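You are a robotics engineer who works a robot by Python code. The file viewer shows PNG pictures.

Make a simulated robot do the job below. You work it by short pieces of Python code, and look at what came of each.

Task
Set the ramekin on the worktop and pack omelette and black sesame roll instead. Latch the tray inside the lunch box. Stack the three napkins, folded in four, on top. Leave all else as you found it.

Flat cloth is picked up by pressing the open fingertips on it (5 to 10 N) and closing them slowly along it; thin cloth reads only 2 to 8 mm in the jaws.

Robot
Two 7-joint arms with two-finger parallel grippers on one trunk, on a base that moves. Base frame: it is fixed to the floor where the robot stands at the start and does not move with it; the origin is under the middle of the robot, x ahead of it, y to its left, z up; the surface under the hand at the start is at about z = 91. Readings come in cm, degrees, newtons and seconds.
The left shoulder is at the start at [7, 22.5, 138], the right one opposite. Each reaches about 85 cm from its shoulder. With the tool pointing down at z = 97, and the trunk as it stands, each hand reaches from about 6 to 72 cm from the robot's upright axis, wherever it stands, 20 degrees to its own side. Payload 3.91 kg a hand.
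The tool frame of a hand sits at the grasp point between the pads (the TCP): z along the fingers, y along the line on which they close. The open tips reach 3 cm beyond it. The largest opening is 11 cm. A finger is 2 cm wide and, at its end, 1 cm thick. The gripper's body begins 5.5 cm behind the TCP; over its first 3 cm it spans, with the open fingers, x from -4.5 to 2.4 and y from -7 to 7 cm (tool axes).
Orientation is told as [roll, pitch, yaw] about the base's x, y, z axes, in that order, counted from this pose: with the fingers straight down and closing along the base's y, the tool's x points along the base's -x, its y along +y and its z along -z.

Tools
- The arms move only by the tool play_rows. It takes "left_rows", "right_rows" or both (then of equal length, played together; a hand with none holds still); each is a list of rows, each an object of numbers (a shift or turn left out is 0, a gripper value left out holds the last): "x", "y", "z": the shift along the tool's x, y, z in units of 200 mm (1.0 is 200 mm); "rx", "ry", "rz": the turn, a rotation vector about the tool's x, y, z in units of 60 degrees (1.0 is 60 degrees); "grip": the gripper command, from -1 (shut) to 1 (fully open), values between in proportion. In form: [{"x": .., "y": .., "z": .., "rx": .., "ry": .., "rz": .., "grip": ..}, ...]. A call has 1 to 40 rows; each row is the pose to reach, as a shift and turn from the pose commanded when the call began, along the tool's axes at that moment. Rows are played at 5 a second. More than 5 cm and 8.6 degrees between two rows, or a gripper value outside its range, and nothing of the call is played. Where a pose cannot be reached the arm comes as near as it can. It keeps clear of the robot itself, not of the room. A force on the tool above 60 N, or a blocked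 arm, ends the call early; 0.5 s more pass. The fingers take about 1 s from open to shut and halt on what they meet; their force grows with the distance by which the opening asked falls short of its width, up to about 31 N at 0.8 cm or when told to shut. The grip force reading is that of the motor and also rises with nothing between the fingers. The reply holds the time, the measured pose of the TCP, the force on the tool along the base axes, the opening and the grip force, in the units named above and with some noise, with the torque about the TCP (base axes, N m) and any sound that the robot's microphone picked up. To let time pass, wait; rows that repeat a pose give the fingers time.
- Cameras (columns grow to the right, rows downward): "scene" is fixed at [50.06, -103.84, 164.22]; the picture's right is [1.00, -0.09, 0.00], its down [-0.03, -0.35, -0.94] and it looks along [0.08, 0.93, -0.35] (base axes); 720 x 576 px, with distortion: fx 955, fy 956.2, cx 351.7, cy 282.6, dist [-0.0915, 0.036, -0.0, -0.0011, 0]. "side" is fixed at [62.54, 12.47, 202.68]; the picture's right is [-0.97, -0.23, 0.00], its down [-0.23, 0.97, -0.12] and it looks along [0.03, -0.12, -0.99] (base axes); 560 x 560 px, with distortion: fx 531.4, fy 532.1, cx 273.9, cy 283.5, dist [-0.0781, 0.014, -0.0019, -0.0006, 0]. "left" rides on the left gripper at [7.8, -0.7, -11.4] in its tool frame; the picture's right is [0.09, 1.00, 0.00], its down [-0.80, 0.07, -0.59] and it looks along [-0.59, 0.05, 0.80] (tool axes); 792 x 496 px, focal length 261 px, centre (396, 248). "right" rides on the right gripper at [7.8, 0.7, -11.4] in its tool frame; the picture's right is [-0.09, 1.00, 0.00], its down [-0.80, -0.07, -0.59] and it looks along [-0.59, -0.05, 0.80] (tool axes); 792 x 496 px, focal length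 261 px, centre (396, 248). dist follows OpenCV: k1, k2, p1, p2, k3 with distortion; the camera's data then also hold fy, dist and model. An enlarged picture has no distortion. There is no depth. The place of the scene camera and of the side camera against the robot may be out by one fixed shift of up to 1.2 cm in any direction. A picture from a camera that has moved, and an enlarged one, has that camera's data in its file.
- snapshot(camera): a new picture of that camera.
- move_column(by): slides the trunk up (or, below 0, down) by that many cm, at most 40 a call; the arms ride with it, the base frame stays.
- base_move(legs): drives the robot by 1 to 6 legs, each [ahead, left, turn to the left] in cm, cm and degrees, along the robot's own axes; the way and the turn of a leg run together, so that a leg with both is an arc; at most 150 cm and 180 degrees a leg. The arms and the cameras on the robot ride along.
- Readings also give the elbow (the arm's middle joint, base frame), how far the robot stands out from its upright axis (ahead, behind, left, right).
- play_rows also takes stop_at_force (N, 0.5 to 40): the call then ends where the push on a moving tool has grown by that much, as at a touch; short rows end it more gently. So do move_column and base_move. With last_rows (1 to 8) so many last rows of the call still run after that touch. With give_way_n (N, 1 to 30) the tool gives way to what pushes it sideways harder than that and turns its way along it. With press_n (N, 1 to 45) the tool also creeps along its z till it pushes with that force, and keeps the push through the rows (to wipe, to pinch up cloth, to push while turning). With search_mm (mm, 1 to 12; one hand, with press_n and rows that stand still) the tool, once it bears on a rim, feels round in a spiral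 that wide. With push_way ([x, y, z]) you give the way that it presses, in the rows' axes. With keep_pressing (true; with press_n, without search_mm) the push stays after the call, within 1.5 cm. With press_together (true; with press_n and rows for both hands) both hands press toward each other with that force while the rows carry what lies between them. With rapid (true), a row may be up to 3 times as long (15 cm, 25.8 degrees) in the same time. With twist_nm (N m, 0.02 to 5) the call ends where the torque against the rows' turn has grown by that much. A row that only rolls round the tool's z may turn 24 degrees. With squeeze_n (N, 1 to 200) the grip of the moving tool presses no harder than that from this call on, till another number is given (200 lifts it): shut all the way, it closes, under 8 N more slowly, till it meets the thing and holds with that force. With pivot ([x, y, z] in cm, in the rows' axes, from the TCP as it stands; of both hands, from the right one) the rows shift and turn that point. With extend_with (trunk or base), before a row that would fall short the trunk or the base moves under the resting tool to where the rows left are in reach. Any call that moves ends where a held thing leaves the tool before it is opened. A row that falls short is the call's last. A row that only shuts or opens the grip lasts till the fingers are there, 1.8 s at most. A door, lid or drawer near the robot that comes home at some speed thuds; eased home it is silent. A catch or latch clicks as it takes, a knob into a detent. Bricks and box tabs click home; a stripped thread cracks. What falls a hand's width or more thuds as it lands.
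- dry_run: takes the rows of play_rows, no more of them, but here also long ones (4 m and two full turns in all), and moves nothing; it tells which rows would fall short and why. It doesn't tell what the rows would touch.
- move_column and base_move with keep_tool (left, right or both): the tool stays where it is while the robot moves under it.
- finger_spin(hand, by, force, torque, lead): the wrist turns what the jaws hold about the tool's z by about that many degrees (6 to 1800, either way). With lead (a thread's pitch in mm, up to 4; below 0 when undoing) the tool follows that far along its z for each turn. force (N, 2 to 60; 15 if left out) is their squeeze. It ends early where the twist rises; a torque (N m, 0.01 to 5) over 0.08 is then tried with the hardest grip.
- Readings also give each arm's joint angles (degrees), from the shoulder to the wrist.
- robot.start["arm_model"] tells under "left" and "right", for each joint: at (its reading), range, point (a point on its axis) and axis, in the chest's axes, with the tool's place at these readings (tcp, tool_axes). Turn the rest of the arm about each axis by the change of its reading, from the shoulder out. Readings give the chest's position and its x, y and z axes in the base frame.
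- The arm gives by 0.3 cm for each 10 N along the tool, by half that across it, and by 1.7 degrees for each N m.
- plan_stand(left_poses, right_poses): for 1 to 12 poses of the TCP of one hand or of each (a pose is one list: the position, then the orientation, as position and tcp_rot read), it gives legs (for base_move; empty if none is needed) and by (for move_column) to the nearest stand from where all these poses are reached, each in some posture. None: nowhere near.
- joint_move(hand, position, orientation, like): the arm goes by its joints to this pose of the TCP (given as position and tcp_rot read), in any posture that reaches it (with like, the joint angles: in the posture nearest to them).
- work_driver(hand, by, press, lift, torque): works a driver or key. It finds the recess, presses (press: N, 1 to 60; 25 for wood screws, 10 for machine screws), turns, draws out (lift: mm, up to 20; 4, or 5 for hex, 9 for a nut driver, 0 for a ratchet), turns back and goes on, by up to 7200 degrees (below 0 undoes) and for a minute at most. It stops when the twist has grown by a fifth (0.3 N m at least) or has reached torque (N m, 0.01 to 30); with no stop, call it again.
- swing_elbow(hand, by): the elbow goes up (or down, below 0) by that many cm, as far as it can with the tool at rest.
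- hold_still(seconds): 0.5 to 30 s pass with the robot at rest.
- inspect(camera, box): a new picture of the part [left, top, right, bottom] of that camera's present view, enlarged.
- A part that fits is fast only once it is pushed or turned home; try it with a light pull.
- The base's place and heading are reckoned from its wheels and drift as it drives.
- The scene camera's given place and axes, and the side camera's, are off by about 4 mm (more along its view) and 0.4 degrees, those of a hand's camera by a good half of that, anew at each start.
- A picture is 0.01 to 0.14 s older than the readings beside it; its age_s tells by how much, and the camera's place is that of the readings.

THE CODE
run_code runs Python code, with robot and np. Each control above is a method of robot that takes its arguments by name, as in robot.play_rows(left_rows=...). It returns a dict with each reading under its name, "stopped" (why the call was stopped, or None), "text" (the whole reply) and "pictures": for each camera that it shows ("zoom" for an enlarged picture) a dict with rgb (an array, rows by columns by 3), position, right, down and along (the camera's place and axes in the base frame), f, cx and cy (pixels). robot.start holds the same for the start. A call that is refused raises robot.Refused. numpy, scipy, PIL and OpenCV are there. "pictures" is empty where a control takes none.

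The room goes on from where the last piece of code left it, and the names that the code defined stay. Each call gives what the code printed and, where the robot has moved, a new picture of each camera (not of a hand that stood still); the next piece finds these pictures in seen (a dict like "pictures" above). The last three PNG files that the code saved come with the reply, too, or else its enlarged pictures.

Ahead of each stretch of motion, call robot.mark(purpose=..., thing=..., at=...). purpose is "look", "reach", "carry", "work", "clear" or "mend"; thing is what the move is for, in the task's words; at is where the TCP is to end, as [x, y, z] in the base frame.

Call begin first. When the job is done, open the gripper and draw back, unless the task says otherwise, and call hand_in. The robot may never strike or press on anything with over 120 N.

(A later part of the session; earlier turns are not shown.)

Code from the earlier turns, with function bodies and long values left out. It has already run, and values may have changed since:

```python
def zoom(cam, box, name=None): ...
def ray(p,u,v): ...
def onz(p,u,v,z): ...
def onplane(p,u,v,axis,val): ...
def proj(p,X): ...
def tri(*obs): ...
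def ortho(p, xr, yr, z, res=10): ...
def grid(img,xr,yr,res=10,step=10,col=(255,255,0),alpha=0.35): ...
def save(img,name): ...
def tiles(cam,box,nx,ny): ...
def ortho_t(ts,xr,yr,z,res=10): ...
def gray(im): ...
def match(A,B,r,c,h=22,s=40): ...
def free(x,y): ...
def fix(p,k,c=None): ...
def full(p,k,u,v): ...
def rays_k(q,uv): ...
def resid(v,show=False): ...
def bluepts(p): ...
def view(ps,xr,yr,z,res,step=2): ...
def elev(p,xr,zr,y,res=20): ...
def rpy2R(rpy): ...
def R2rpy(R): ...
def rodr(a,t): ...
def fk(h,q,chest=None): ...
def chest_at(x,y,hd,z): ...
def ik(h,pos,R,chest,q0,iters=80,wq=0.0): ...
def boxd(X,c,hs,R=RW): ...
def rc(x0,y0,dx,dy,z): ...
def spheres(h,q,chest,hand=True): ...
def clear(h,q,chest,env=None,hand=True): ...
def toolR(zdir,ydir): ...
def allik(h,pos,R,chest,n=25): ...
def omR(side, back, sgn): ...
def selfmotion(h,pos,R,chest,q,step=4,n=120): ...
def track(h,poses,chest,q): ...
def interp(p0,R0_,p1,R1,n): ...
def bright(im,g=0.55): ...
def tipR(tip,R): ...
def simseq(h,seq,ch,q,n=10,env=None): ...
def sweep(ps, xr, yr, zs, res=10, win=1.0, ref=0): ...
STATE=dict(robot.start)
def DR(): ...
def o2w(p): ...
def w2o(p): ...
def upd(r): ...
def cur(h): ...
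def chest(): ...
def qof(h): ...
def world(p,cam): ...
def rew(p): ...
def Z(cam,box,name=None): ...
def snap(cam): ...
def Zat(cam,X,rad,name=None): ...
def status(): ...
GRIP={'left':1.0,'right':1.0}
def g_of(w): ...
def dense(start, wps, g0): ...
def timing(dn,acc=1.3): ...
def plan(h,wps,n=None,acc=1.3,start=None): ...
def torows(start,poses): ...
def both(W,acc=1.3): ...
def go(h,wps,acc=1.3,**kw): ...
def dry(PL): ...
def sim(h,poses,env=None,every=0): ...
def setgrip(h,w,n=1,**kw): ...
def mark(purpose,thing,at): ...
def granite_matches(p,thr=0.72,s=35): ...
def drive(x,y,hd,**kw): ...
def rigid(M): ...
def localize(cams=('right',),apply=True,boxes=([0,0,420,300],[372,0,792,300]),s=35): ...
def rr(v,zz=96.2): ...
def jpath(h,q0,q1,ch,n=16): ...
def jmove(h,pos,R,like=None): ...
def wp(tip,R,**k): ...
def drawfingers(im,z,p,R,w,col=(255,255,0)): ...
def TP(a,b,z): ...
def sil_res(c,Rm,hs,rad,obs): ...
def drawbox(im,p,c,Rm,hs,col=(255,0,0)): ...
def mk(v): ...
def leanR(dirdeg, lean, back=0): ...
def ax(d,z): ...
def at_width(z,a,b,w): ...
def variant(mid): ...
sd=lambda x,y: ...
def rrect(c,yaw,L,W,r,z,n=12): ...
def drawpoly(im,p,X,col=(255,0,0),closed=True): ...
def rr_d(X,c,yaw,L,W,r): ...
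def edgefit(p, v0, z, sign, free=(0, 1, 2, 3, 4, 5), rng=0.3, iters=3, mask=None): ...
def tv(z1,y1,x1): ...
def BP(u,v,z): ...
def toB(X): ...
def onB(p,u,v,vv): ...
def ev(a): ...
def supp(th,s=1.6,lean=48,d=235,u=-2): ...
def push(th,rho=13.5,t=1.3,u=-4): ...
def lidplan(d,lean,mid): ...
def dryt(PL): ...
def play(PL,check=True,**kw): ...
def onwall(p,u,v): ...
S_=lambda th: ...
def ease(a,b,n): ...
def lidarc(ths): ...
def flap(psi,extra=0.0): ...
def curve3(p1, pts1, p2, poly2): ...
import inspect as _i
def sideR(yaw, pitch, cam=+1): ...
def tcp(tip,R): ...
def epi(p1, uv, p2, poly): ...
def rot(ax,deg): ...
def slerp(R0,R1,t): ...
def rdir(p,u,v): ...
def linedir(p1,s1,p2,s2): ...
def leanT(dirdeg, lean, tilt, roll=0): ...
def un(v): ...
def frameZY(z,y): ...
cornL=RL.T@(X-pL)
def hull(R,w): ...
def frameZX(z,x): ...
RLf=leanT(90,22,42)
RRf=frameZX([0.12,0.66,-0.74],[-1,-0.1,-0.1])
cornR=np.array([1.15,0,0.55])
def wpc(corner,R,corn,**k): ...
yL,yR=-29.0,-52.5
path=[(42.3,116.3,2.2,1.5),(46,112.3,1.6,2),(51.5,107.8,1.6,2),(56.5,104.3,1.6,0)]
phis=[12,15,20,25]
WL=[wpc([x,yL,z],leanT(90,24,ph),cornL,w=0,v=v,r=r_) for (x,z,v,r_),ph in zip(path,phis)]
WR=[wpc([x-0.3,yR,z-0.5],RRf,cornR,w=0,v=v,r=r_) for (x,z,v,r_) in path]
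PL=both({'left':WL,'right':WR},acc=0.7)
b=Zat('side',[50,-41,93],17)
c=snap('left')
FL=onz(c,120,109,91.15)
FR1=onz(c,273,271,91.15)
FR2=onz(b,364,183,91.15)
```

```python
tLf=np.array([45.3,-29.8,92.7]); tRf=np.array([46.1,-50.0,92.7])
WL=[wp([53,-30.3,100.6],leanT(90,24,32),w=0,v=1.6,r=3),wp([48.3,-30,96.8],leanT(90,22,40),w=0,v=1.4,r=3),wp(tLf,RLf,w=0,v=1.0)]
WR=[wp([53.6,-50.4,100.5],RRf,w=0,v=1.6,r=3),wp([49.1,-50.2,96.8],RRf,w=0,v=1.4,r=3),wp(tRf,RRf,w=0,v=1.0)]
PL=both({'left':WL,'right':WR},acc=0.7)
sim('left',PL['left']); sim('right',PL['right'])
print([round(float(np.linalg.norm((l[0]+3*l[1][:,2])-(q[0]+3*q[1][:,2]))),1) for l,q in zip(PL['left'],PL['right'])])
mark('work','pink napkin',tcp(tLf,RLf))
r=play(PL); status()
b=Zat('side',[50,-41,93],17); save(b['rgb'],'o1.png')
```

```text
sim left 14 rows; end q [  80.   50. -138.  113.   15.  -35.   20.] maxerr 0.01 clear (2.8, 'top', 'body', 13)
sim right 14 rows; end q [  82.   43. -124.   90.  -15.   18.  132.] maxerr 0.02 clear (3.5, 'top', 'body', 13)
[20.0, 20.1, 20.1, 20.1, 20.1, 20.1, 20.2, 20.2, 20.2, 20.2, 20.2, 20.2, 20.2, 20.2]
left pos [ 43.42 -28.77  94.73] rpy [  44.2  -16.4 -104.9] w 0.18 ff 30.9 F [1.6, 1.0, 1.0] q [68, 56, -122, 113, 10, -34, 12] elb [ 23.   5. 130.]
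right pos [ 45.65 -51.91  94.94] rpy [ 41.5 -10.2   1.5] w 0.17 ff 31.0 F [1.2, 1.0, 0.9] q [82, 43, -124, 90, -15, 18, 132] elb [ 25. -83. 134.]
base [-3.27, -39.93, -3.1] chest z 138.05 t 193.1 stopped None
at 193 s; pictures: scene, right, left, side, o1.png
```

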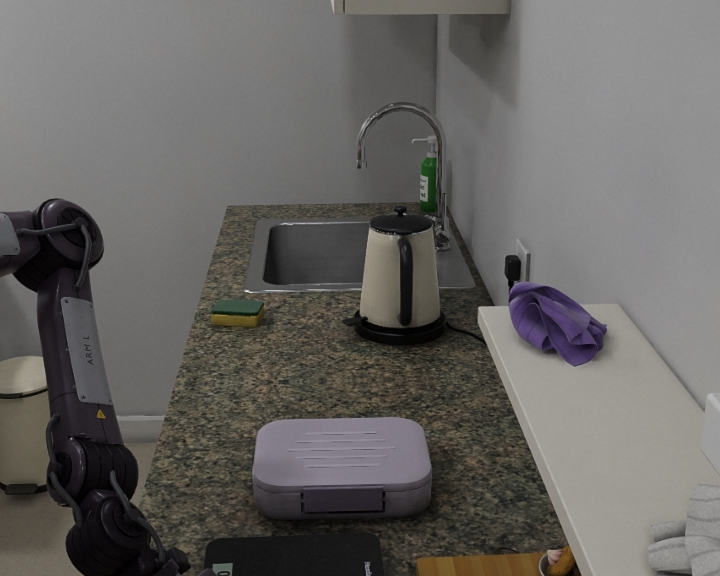

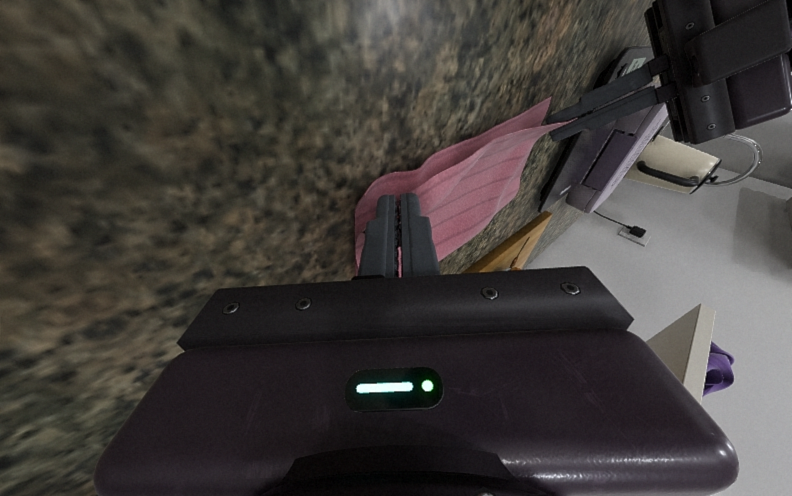

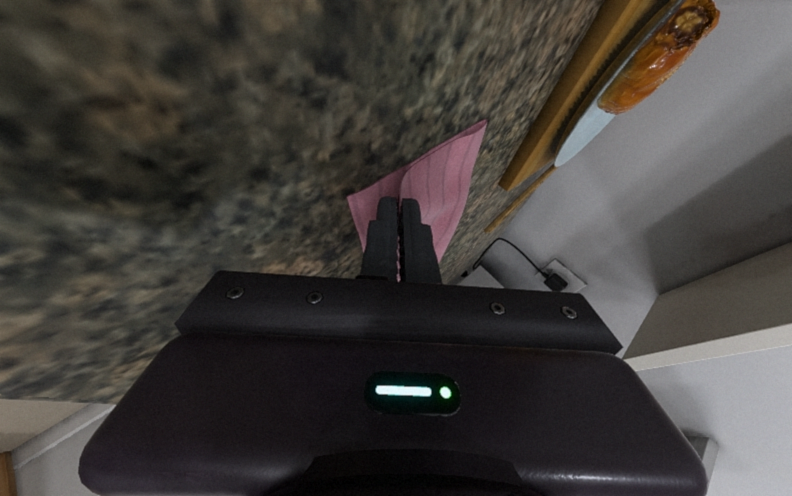

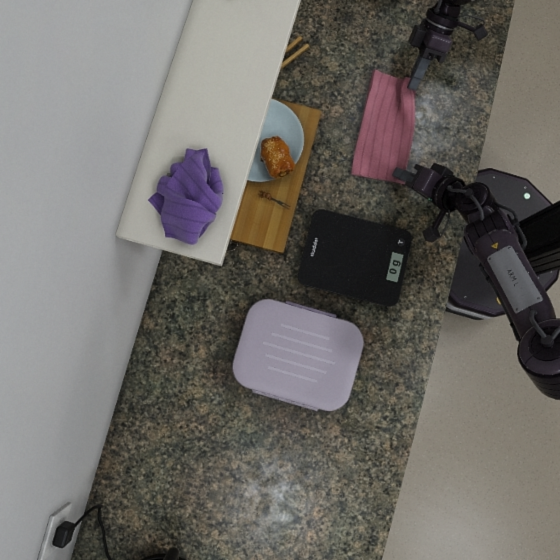

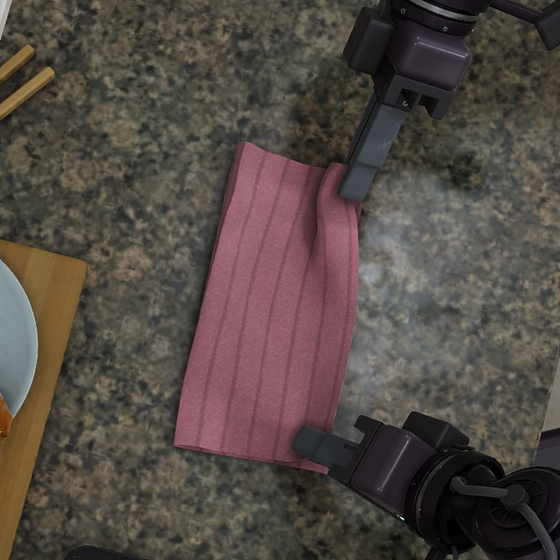

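```python
def vertR(camdeg): 
    return frameZX([0,0,-1],[np.cos(np.radians(camdeg)),np.sin(np.radians(camdeg)),0])
mark('clear','pink napkin',[50.3,-40.2,104])
PL=both({'left':[wp(tLf+[0,0,0.1],RLf,w=1.4,v=1)],'right':[wp(tRf+[0,0,0.1],RRf,w=1.4,v=1)]})
PL={h:[PL[h][-1]]*3 for h in PL}
r=play(PL)
RP=vertR(2)
WL=[wp(tLf-4*RLf[:,2]+[0,0,0.2],RLf,w=1.4,v=1.2,r=1.5),wp([45,-33,101],slerp(RLf,RP,0.35),w=3,v=2.5,r=3),wp([50.3,-40.2,101],RP,w=4,v=2.5)]
WR=[wp(tRf-4*RRf[:,2]+[0,0,0.2],RRf,w=1.4,v=1.2,r=1.5),wp([43,-59,104],RRf,w=2.4,v=2)]
PL=both({'left':WL,'right':WR})
sim('left',PL['left']); sim('right',PL['right'])
r=play(PL); status()
b=Zat('side',[50,-41,93],17); save(b['rgb'],'o1.png')
```

```text
sim left 16 rows; end q [  99.    6. -120.   74.  -64.   16.  -16.] maxerr 0.0 clear (3.6, 'top', 'body', 0)
sim right 16 rows; end q [ 102.   65. -127.  107.  -30.   25.  128.] maxerr 0.02 clear (4.0, 'top', 'body', 0)
left pos [ 50.17 -40.31 103.88] rpy [  -0.3    0.  -178.3] w 3.98 ff 0.1 F [-0.1, 2.0, 2.7] q [99, 6, -120, 75, -64, 16, -15] elb [ 35. -18. 142.]
right pos [ 42.59 -60.98 106.22] rpy [ 41.  -10.5   1.3] w 2.27 ff 0.1 F [2.7, -0.5, 0.4] q [99, 66, -124, 107, -32, 24, 127] elb [ 15. -90. 139.]
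base [-3.27, -39.93, -3.1] chest z 138.07 t 198.4 stopped None
at 198 s; pictures: scene, right, left, side, o1.png
```

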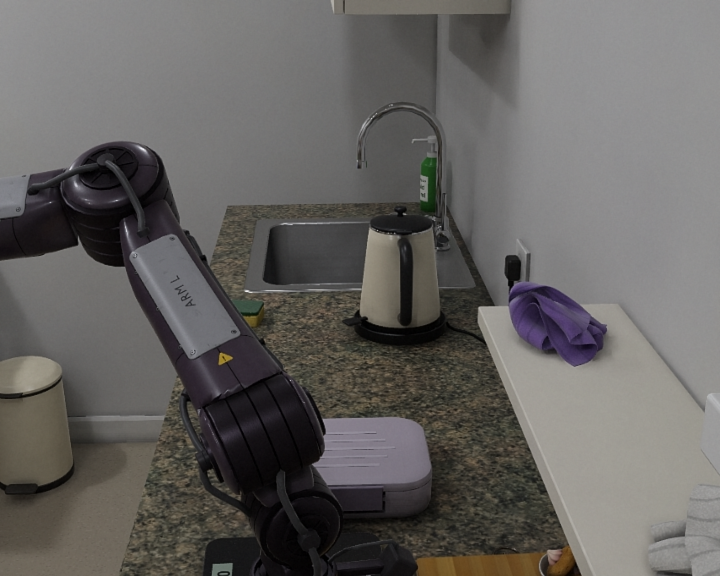

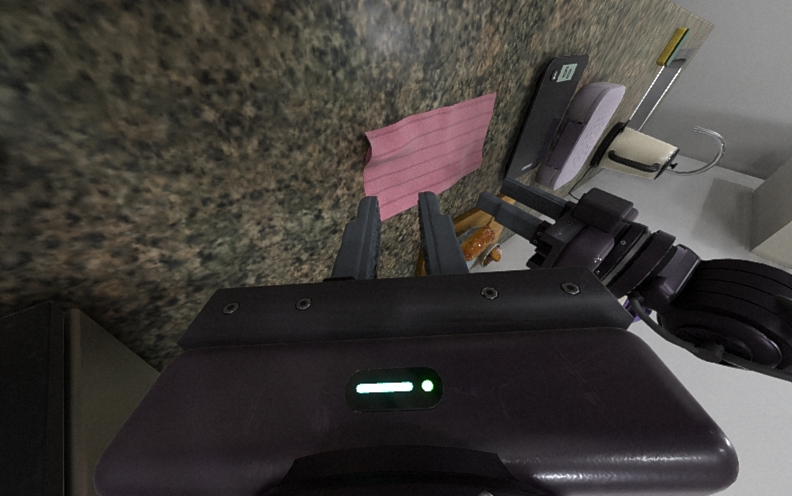

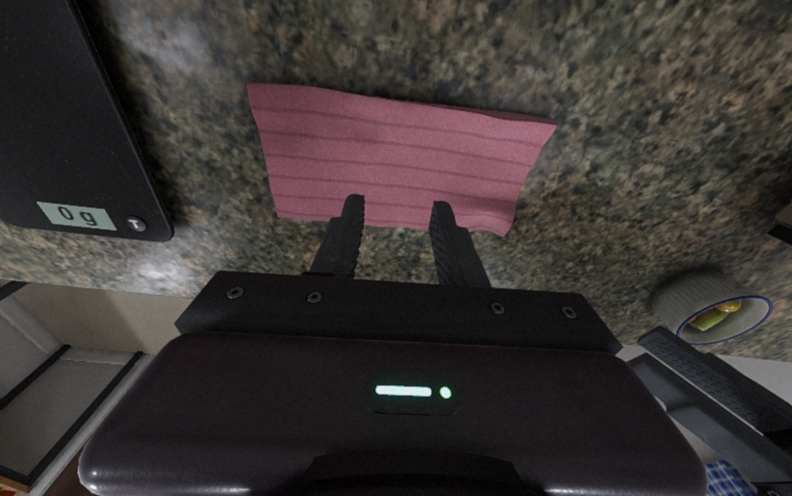

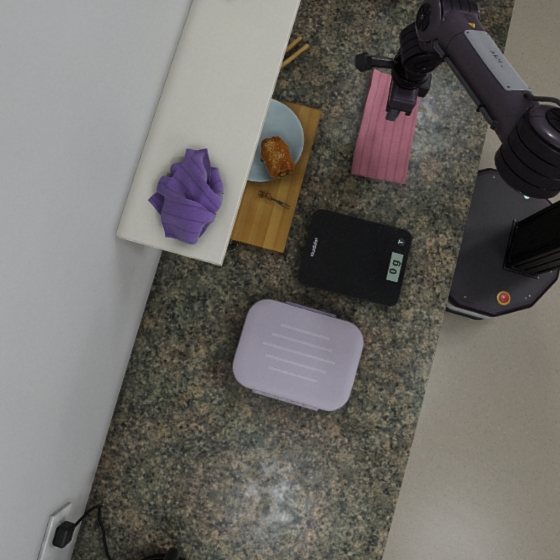

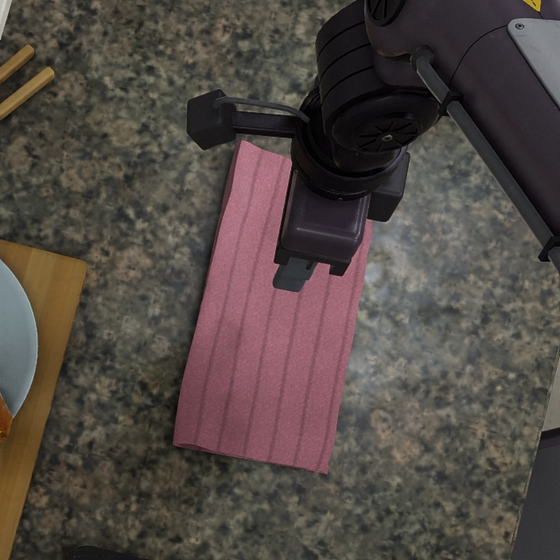

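```python
c=Z('left',[220,50,590,282]); d=Z('right',[330,70,530,230])
save(c['rgb'],'o1.png'); save(d['rgb'],'o2.png')
cs=snap('left')
Q4=np.array([onz(cs,u,v,91.4) for u,v in [(247,85),(557,125),(506,236),(279,217)]]); print(Q4, Q4.mean(0))
print([onz(b,u,v,91.4).round(2) for u,v in [(174,445),(244,141),(328,473)]])
```

```text
[[ 54.78 -27.85  91.4 ]
 [ 54.83 -53.16  91.4 ]
 [ 43.54 -52.97  91.4 ]
 [ 43.05 -28.58  91.4 ]] [ 49.05 -40.64  91.4 ]
[array([ 54.65, -27.57,  91.4 ]), array([ 54.51, -52.89,  91.4 ]), array([ 42.72, -28.1 ,  91.4 ])]
at 198 s; pictures: o1.png, o2.png
```

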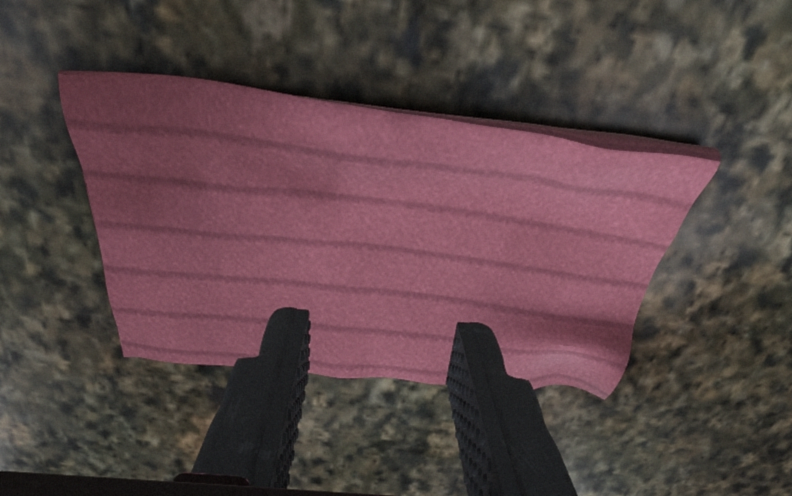

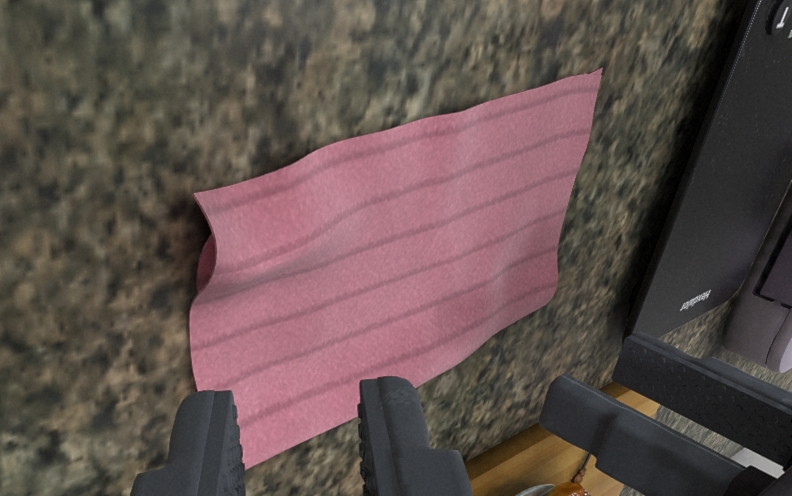

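```python
RP=vertR(0.6); tipP=np.array([49.0,-40.45,91.9])
mark('reach','pink napkin',tcp(tipP,RP))
r=go('left',[wp(tipP,RP,w=4,v=2)])
p,R=cur('left'); print(p)
pc=tcp(tipP,RP)
ws=[4,4,4,4,4,3.5,3,2.5,2,1.5,1.0,0,0]
mark('work','pink napkin',pc)
r=robot.play_rows(left_rows=[{'grip':float(g_of(w))} for w in ws],press_n=7)
print(r['text'][:900])
```

```text
[ 49.06 -40.41  94.91]
time: 208.4
left_position: [48.76, -40.71, 94.15]
left_tcp_rot: [-0.1, 0.1, -179.8]
left_force: [0.1, 1.9, 7.2]
left_mean force: [0.15, 2.2, 5.91]
left_wrist_torque: [-0.24, 0.06, 0.1]
left_width: 0.0
left_finger_force: 1.1
left_joint angles: [87.6, 2.7, -124.3, 67.1, -56.7, 10.1, -18.3]
left_elbow: [34.9, -19.8, 135.7]
right_position: [42.09, -61.22, 106.23]
right_tcp_rot: [41.1, -10.5, 0.9]
right_force: [1.4, 0.8, 1.5]
right_mean force: [2.54, -0.29, 0.56]
right_wrist_torque: [-0.29, 0.45, 0.17]
right_width: 2.27
right_finger_force: 0.0
right_joint angles: [99.0, 66.1, -123.5, 107.1, -32.2, 24.1, 127.0]
right_elbow: [14.6, -90.3, 139.1]
left joints allow a turn about the tool's z of: [170.0, -220.0]
trunk travel left (down, up): [-87.6, 6.4]
robot x, y, heading: [-3.27, -39.93, -3.1]
stands out: [62.0, 26.0, 30.0, 57.0]
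chest position: [-2.76, -40.2, 138.08]
chest axes: [[0.9984, -0.05
at 208 s; pictures: scene, left, side
```

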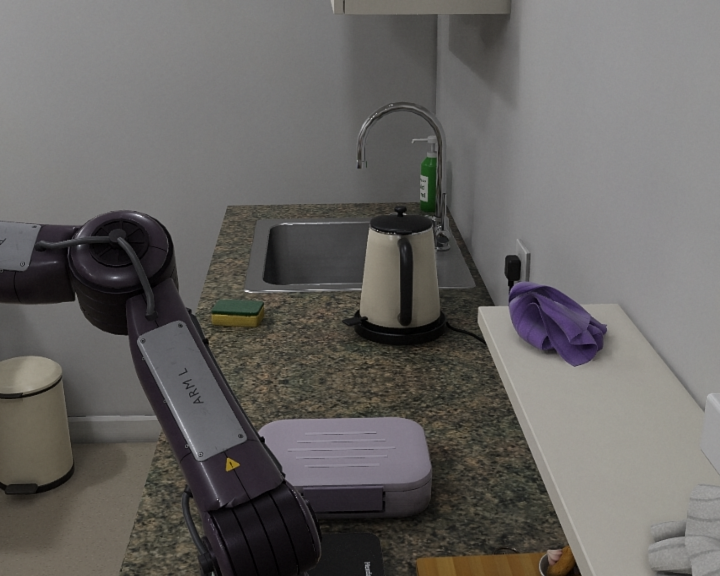

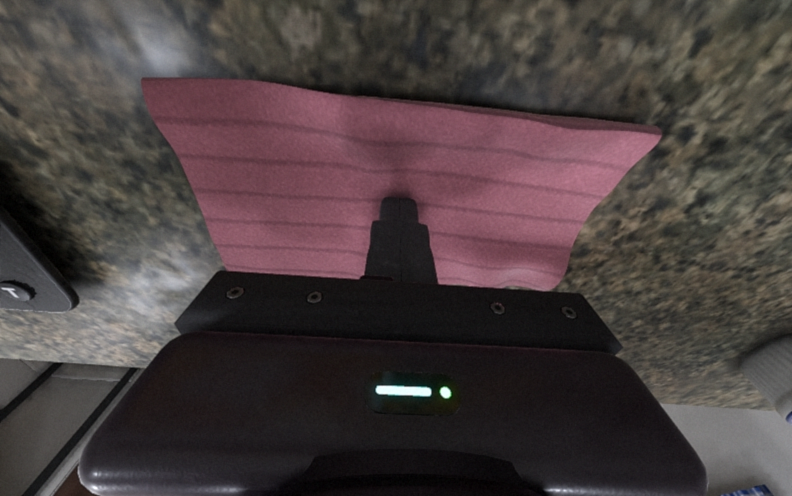

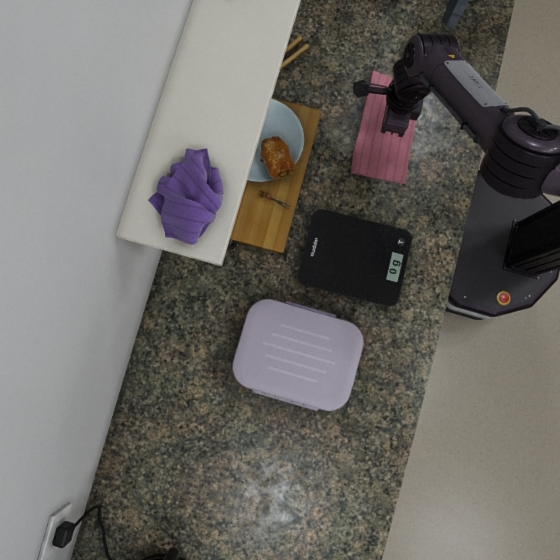

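```python
print(r['text'][900:])
print({k:v for k,v in r.items() if k not in ('text','pictures') and 'right' not in k})
c=Z('left',[330,130,470,218]); save(c['rgb'],'o1.png')
b2=Zat('side',[50,-41,93],17); 
print([onz(snap('left'),u,v,91.4).round(2) for u,v in [(141,78),(662,131)]])
import inspect
print(STATE.keys() if isinstance(STATE,dict) else STATE, GRIP)
```

```text
66, -0.0039], [0.0566, 0.9984, 0.0017], [0.0038, -0.0019, 1.0]]
{'stopped': None, 'time': 208.4, 'left_position': [48.76, -40.71, 94.15], 'left_tcp_rot': [-0.1, 0.1, -179.8], 'left_force': [0.1, 1.9, 7.2], 'left_mean force': [0.15, 2.2, 5.91], 'left_wrist_torque': [-0.24, 0.06, 0.1], 'left_width': 0.0, 'left_finger_force': 1.1, 'left_joint angles': [87.6, 2.7, -124.3, 67.1, -56.7, 10.1, -18.3], 'left_elbow': [34.9, -19.8, 135.7], "left joints allow a turn about the tool's z of": [170.0, -220.0], 'trunk travel left (down, up)': [-87.6, 6.4], 'robot x, y, heading': [-3.27, -39.93, -3.1], 'stands out': [62.0, 26.0, 30.0, 57.0], 'chest position': [-2.76, -40.2, 138.08], 'chest axes': [[0.9984, -0.0566, -0.0039], [0.0566, 0.9984, 0.0017], [0.0038, -0.0019, 1.0]]}
[array([ 54.95, -28.06,  91.4 ]), array([ 55.12, -53.2 ,  91.4 ])]
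dict_keys(['stopped', 'text', 'time', 'left_position', 'left_tcp_rot', 'left_force', 'left_wrist_torque', 'left_width', 'left_finger_force', 'left_joint angles', 'left_elbow', 'right_position', 'right_tcp_rot', 'right_force', 'right_wrist_torque', 'right_width', 'right_finger_force', 'right_joint angles', 'right_elbow', 'trunk travel left (down, up)', 'robot x, y, heading', 'stands out', 'chest position', 'chest axes', 'pictures', 'arm_model', "right joints allow a turn about the tool's z of", 'left_mean force', 'right_mean force', 'stopped in row 5 (right hand)', 'stopped in row 10 (right hand)', 'stopped in row 11 (right hand)', 'right hand out of reach, approached as far as the arm can', "left joints allow a turn about the tool's z of", 'heard', 'left_still pressing with']) {'left': np.float64(-0.2727272727272727), 'right': np.float64(-0.5636363636363637)}
at 208 s; pictures: o1.png
```

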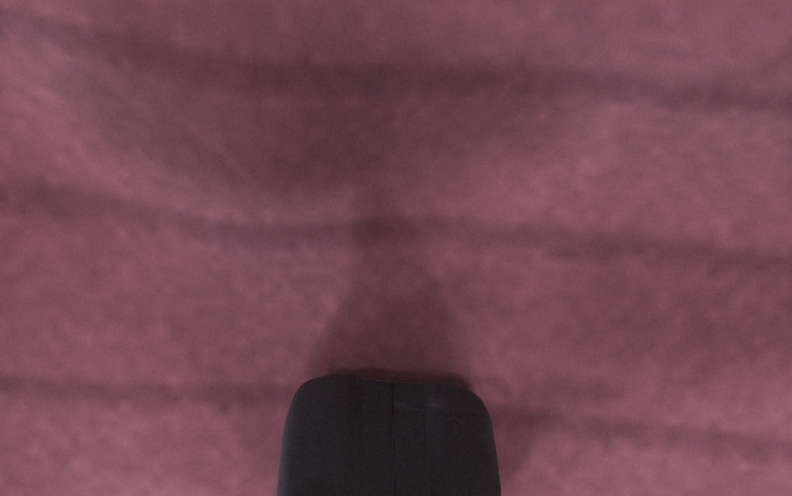

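```python
GRIP['left']=-1.0
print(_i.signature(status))
def upd(r):
    STATE.update(r); return r
upd(r)
mark('mend','pink napkin',pc)
r=go('left',[wp(tipP+[0,0,0.3],RP,w=0,v=1),wp(tipP+[0,0,0.31],RP,w=7,v=1)])
r=setgrip('left',7,n=1); status()
r=upd(robot.play_rows(left_rows=[{'grip':float(g_of(7))}]*8,press_n=10,keep_pressing=True))
print({k:v for k,v in r.items() if k not in ('text','pictures') and 'left' in k})
c=Z('left',[280,110,520,260]); save(c['rgb'],'o1.png')
```

```text
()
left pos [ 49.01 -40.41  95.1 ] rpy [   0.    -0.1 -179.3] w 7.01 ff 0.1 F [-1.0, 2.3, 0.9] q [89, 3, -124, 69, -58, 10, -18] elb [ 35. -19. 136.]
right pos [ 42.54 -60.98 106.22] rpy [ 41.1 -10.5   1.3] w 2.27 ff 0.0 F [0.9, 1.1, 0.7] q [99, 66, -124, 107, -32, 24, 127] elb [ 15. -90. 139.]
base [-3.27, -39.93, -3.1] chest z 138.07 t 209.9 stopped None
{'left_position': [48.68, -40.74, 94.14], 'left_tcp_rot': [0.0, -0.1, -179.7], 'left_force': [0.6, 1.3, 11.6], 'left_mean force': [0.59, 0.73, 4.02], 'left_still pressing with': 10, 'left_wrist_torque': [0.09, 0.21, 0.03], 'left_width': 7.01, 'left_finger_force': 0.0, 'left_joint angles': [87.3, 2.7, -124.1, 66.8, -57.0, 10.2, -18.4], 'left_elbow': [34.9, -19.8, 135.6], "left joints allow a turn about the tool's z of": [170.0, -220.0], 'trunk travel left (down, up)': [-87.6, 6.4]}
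at 212 s; pictures: scene, left, side, o1.png
```

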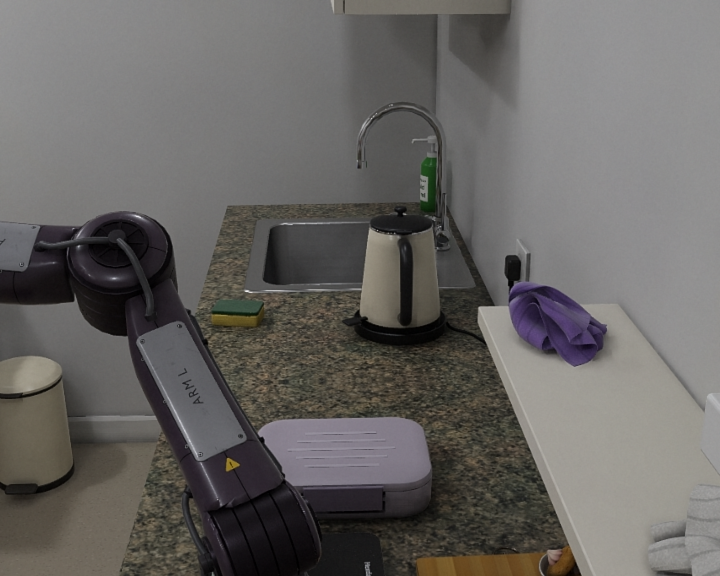

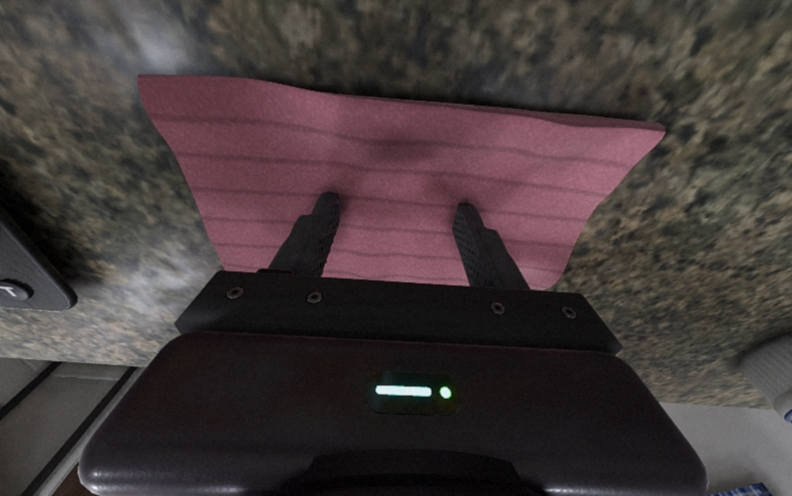

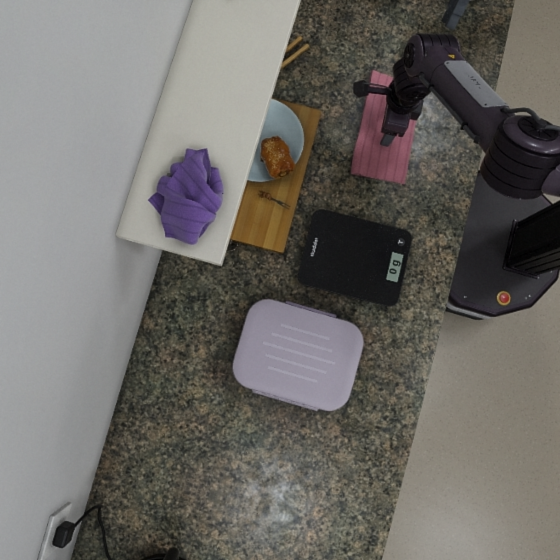

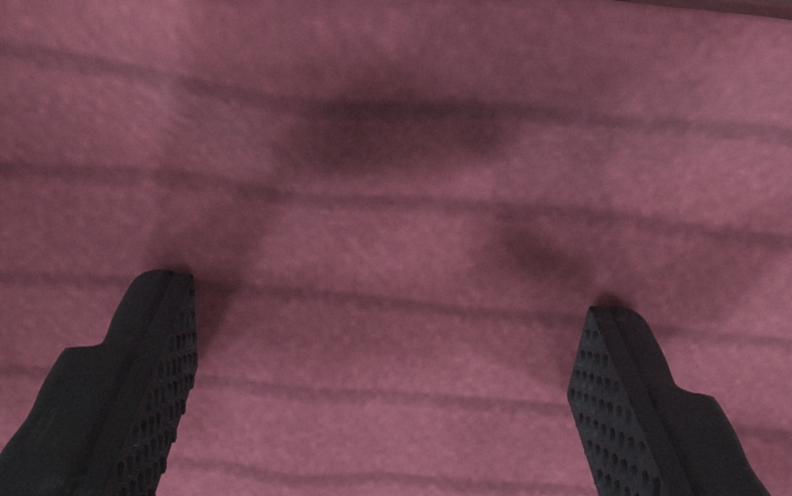

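```python
ws=[7]+list(np.arange(6.4,0.9,-0.6))+[0]
r=upd(robot.play_rows(left_rows=[{'grip':float(g_of(w))} for w in ws],press_n=9)); GRIP['left']=-1.0
print({k:v for k,v in r.items() if k not in ('text','pictures') and ('left' in k or k=='time')})
c=Z('left',[250,70,550,258]); save(c['rgb'],'o1.png'); d=Z('right',[330,70,530,230]); save(d['rgb'],'o2.png')
```

```text
{'time': 221.4, 'left_position': [48.71, -40.82, 94.15], 'left_tcp_rot': [0.2, 0.0, -179.7], 'left_force': [1.4, -0.4, 7.0], 'left_mean force': [1.14, -0.01, 8.99], 'left_wrist_torque': [0.02, 0.23, -0.02], 'left_width': 0.27, 'left_finger_force': 6.4, 'left_joint angles': [87.3, 2.8, -123.8, 66.9, -56.9, 10.0, -18.5], 'left_elbow': [34.9, -19.7, 135.5], "left joints allow a turn about the tool's z of": [170.0, -220.0], 'trunk travel left (down, up)': [-87.6, 6.4]}
at 221 s; pictures: scene, left, side, o1.png, o2.png
```

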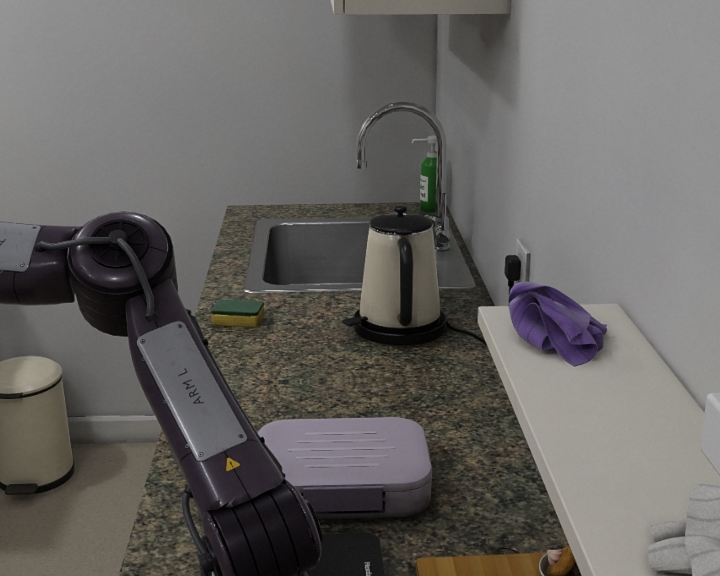

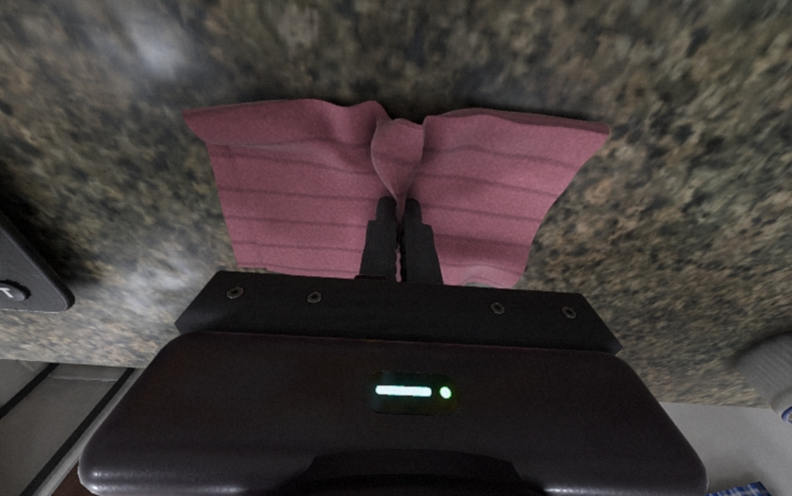

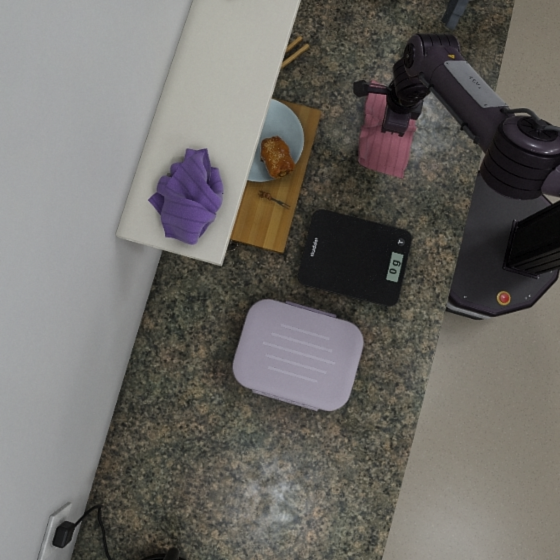

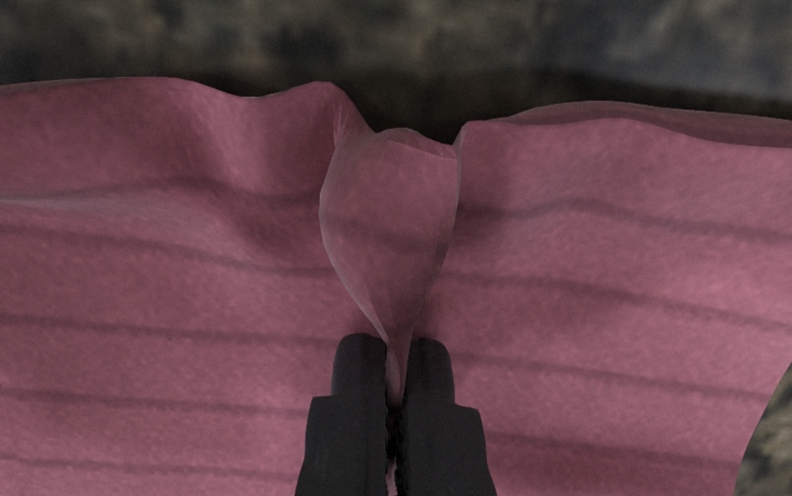

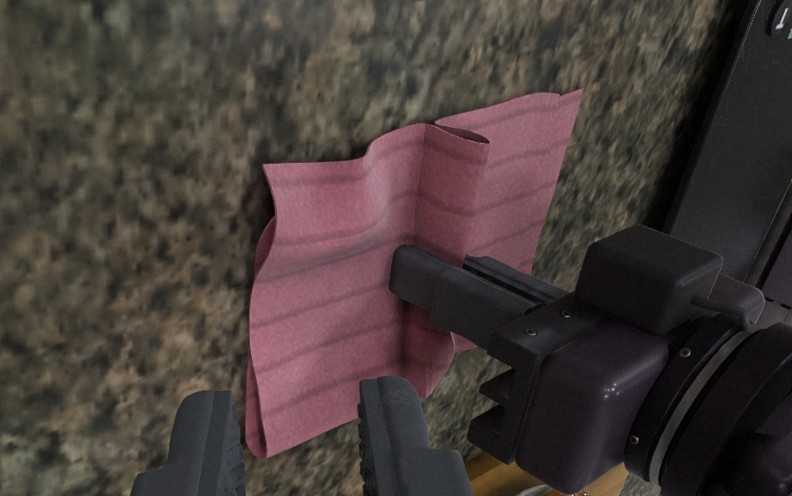

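```python
d=Z('right',[425,88,475,120]); save(d['rgb'],'o3.png')
p,R=cur('left')
mark('carry','pink napkin',[49,-40.5,107])
r=go('left',[wp([49.0,-40.5,104.0],RP,w=0,v=1.3)],acc=0.6); status()
c=Z('left',[250,40,550,228]); save(c['rgb'],'o1.png'); d=Zat('right',[49,-40.5,100],10); save(d['rgb'],'o2.png')
```

```text
left pos [ 48.97 -40.37 106.73] rpy [   0.1   -0.1 -179.2] w 0.27 ff 7.0 F [-2.0, 0.9, 0.3] q [101, 9, -116, 80, -68, 15, -15] elb [ 35. -16. 143.]
right pos [ 42.54 -60.98 106.22] rpy [ 41.1 -10.5   1.3] w 2.27 ff 0.1 F [1.3, 1.4, 0.8] q [99, 66, -124, 107, -32, 24, 127] elb [ 15. -90. 139.]
base [-3.27, -39.93, -3.1] chest z 138.07 t 224.2 stopped None
at 225 s; pictures: scene, left, side, o3.png, o1.png, o2.png
```

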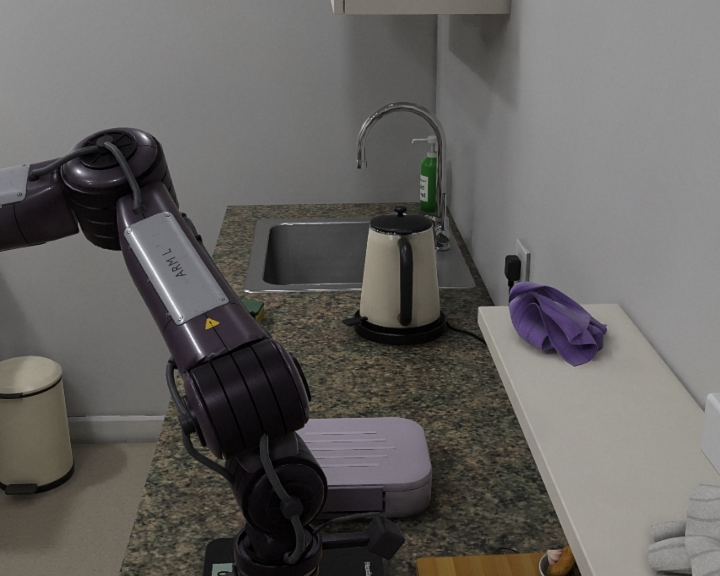

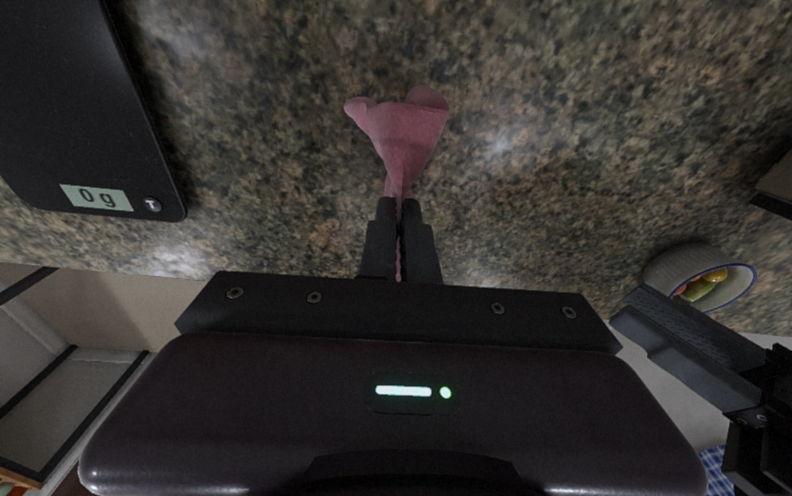

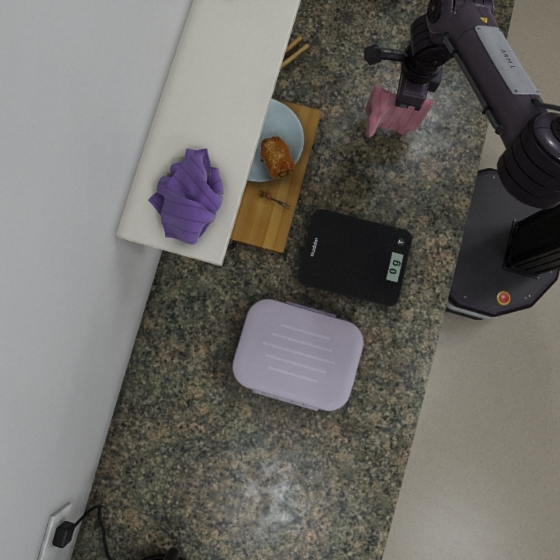

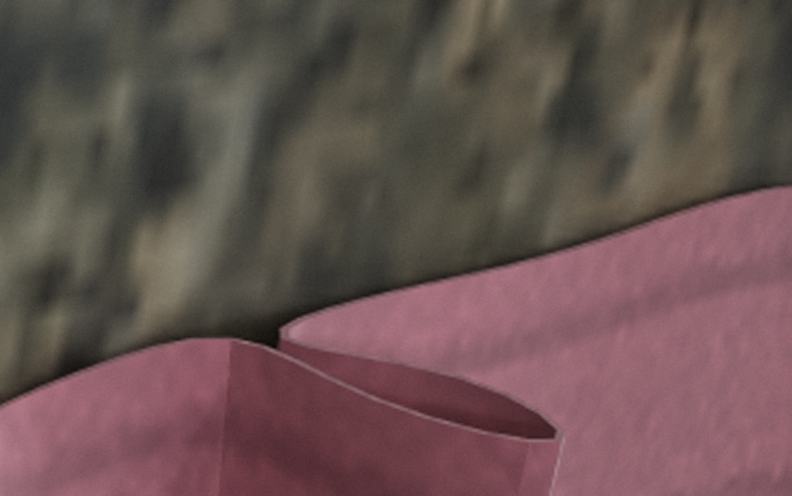

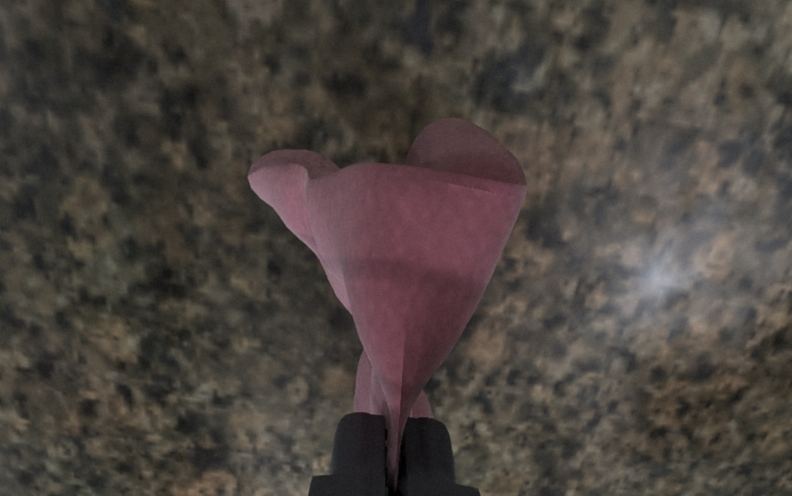

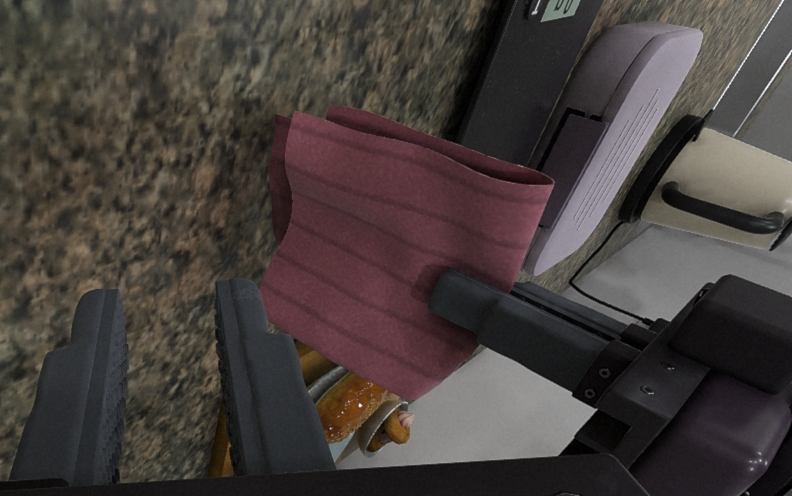

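```python
def layR(phi): return rot([0,0,1],-3)@leanT(90,0,phi)
print(BP(0,0,96.86),BP(7,0,110))
WL=[wp([52,-30,111],slerp(RP,layR(35),0.25),w=0,v=2.5,r=6),wp([59,-3,112],slerp(RP,layR(35),0.75),w=0,v=3,r=8),wp(BP(4.5,0,109),layR(35),w=0,v=2.2)]
PL={'left':plan('left',WL,acc=0.6)}
sim('left',PL['left'],every=6)
mark('carry','pink napkin',tcp(BP(-3.8,0,98.5),layR(62)))
r=play(PL); status()
a=Zat('scene',BP(3,0,103),14); b=Zat('side',BP(3,0,100),15); save(a['rgb'],'o1.png'); save(b['rgb'],'o2.png')
```

```text
[57.47 13.09 96.86] [ 64.46  12.7  110.  ]
0 [ 49.1 -39.8 107.1] [ 101.   10. -115.   81.  -68.   14.  -15.] 0.0 (12.1, 'shelf', 'cam')
6 [ 51.8 -28.7 113.4] [ 108.   35. -112.   96.  -68.    9.   -4.] 0.0 (13.1, 'shelf', 'cam')
12 [ 55.6 -11.8 114.4] [ 109.   61. -114.   97.  -61.    2.   -1.] 0.0 (13.2, 'shelf', 'body')
18 [ 58.7   3.5 113.4] [ 107.   73. -115.   84.  -51.    3.   -1.] 0.0 (11.4, 'shelf', 'body')
24 [ 60.2  12.9 111.5] [ 101.   73. -115.   70.  -42.    8.    2.] 0.0 (14.1, 'shelf', 'body')
sim left 25 rows; end q [ 101.   73. -115.   70.  -42.    8.    2.] maxerr 0.01 clear (11.4, 'shelf', 'body', 18)
left pos [ 60.51  12.85 111.6 ] rpy [ 35.2   0.3 -93.3] w 0.27 ff 7.0 F [1.3, 1.3, 1.1] q [102, 73, -116, 70, -42, 8, 2] elb [ 17.  10. 139.]
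right pos [ 42.55 -60.79 106.24] rpy [ 40.9 -10.5   1.3] w 2.27 ff 0.1 F [1.9, 0.5, -0.3] q [99, 66, -124, 107, -32, 24, 127] elb [ 15. -90. 139.]
base [-3.27, -39.93, -3.1] chest z 138.08 t 230.8 stopped None
at 231 s; pictures: scene, left, side, o1.png, o2.png
```

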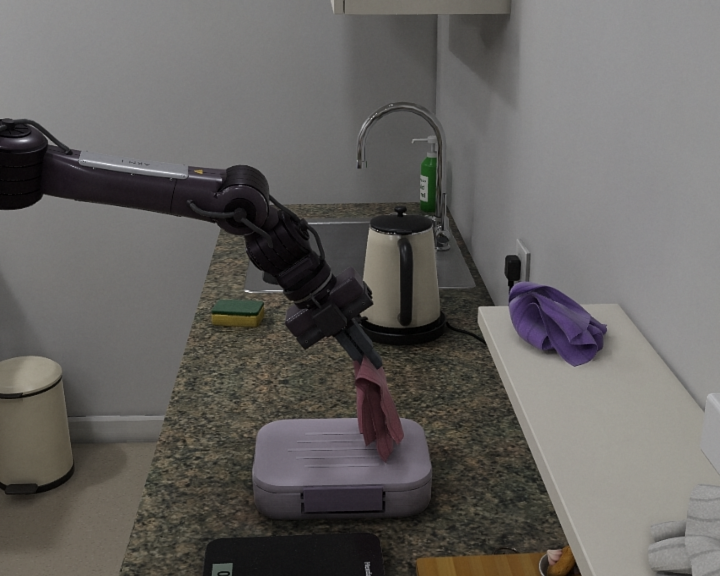

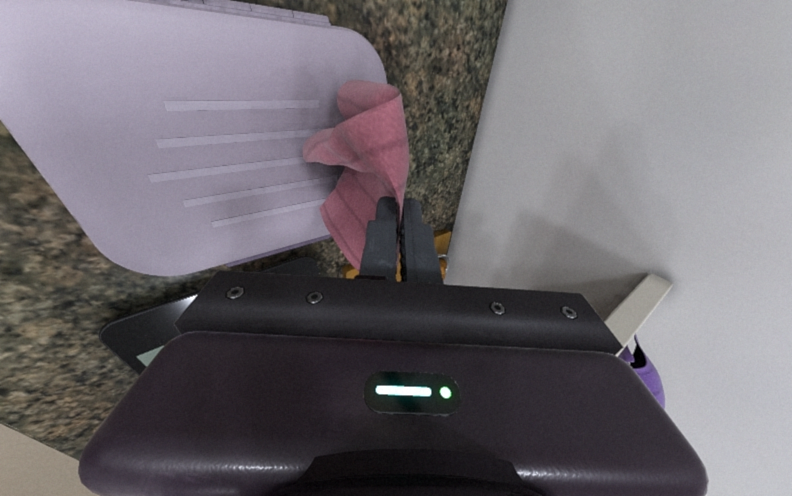

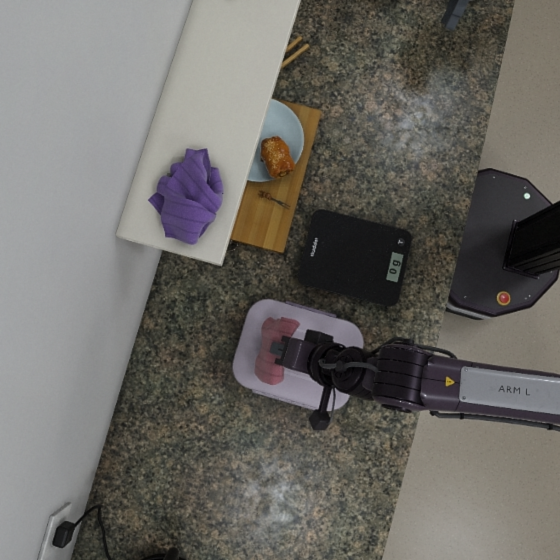

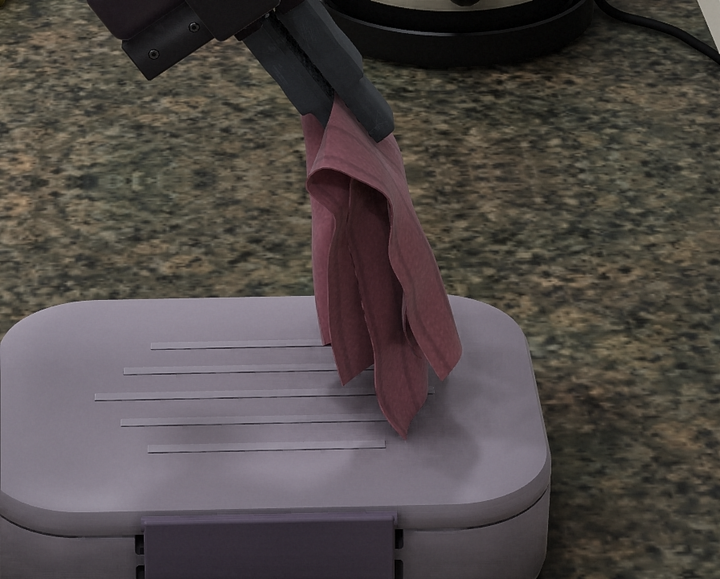

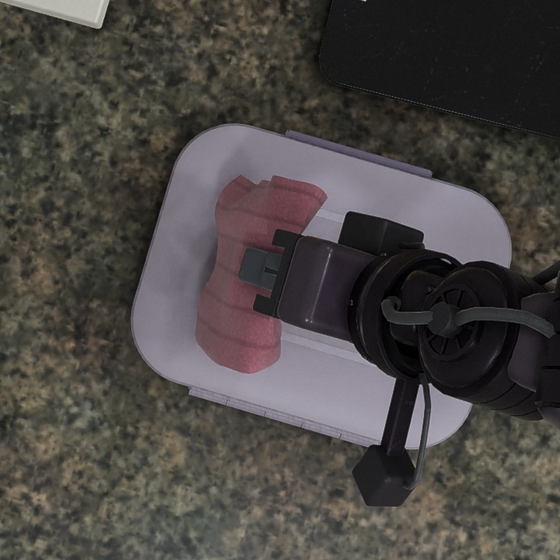

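```python
a=Zat('scene',[62,8,105],7.5); save(bright(a['rgb']),'o1.png'); c=Z('left',[250,70,490,280]); save(c['rgb'],'o2.png')
b=Zat('side',[63,8,102],5); save(bright(b['rgb']),'o3.png')
```

```text
at 231 s; pictures: o1.png, o2.png, o3.png
```

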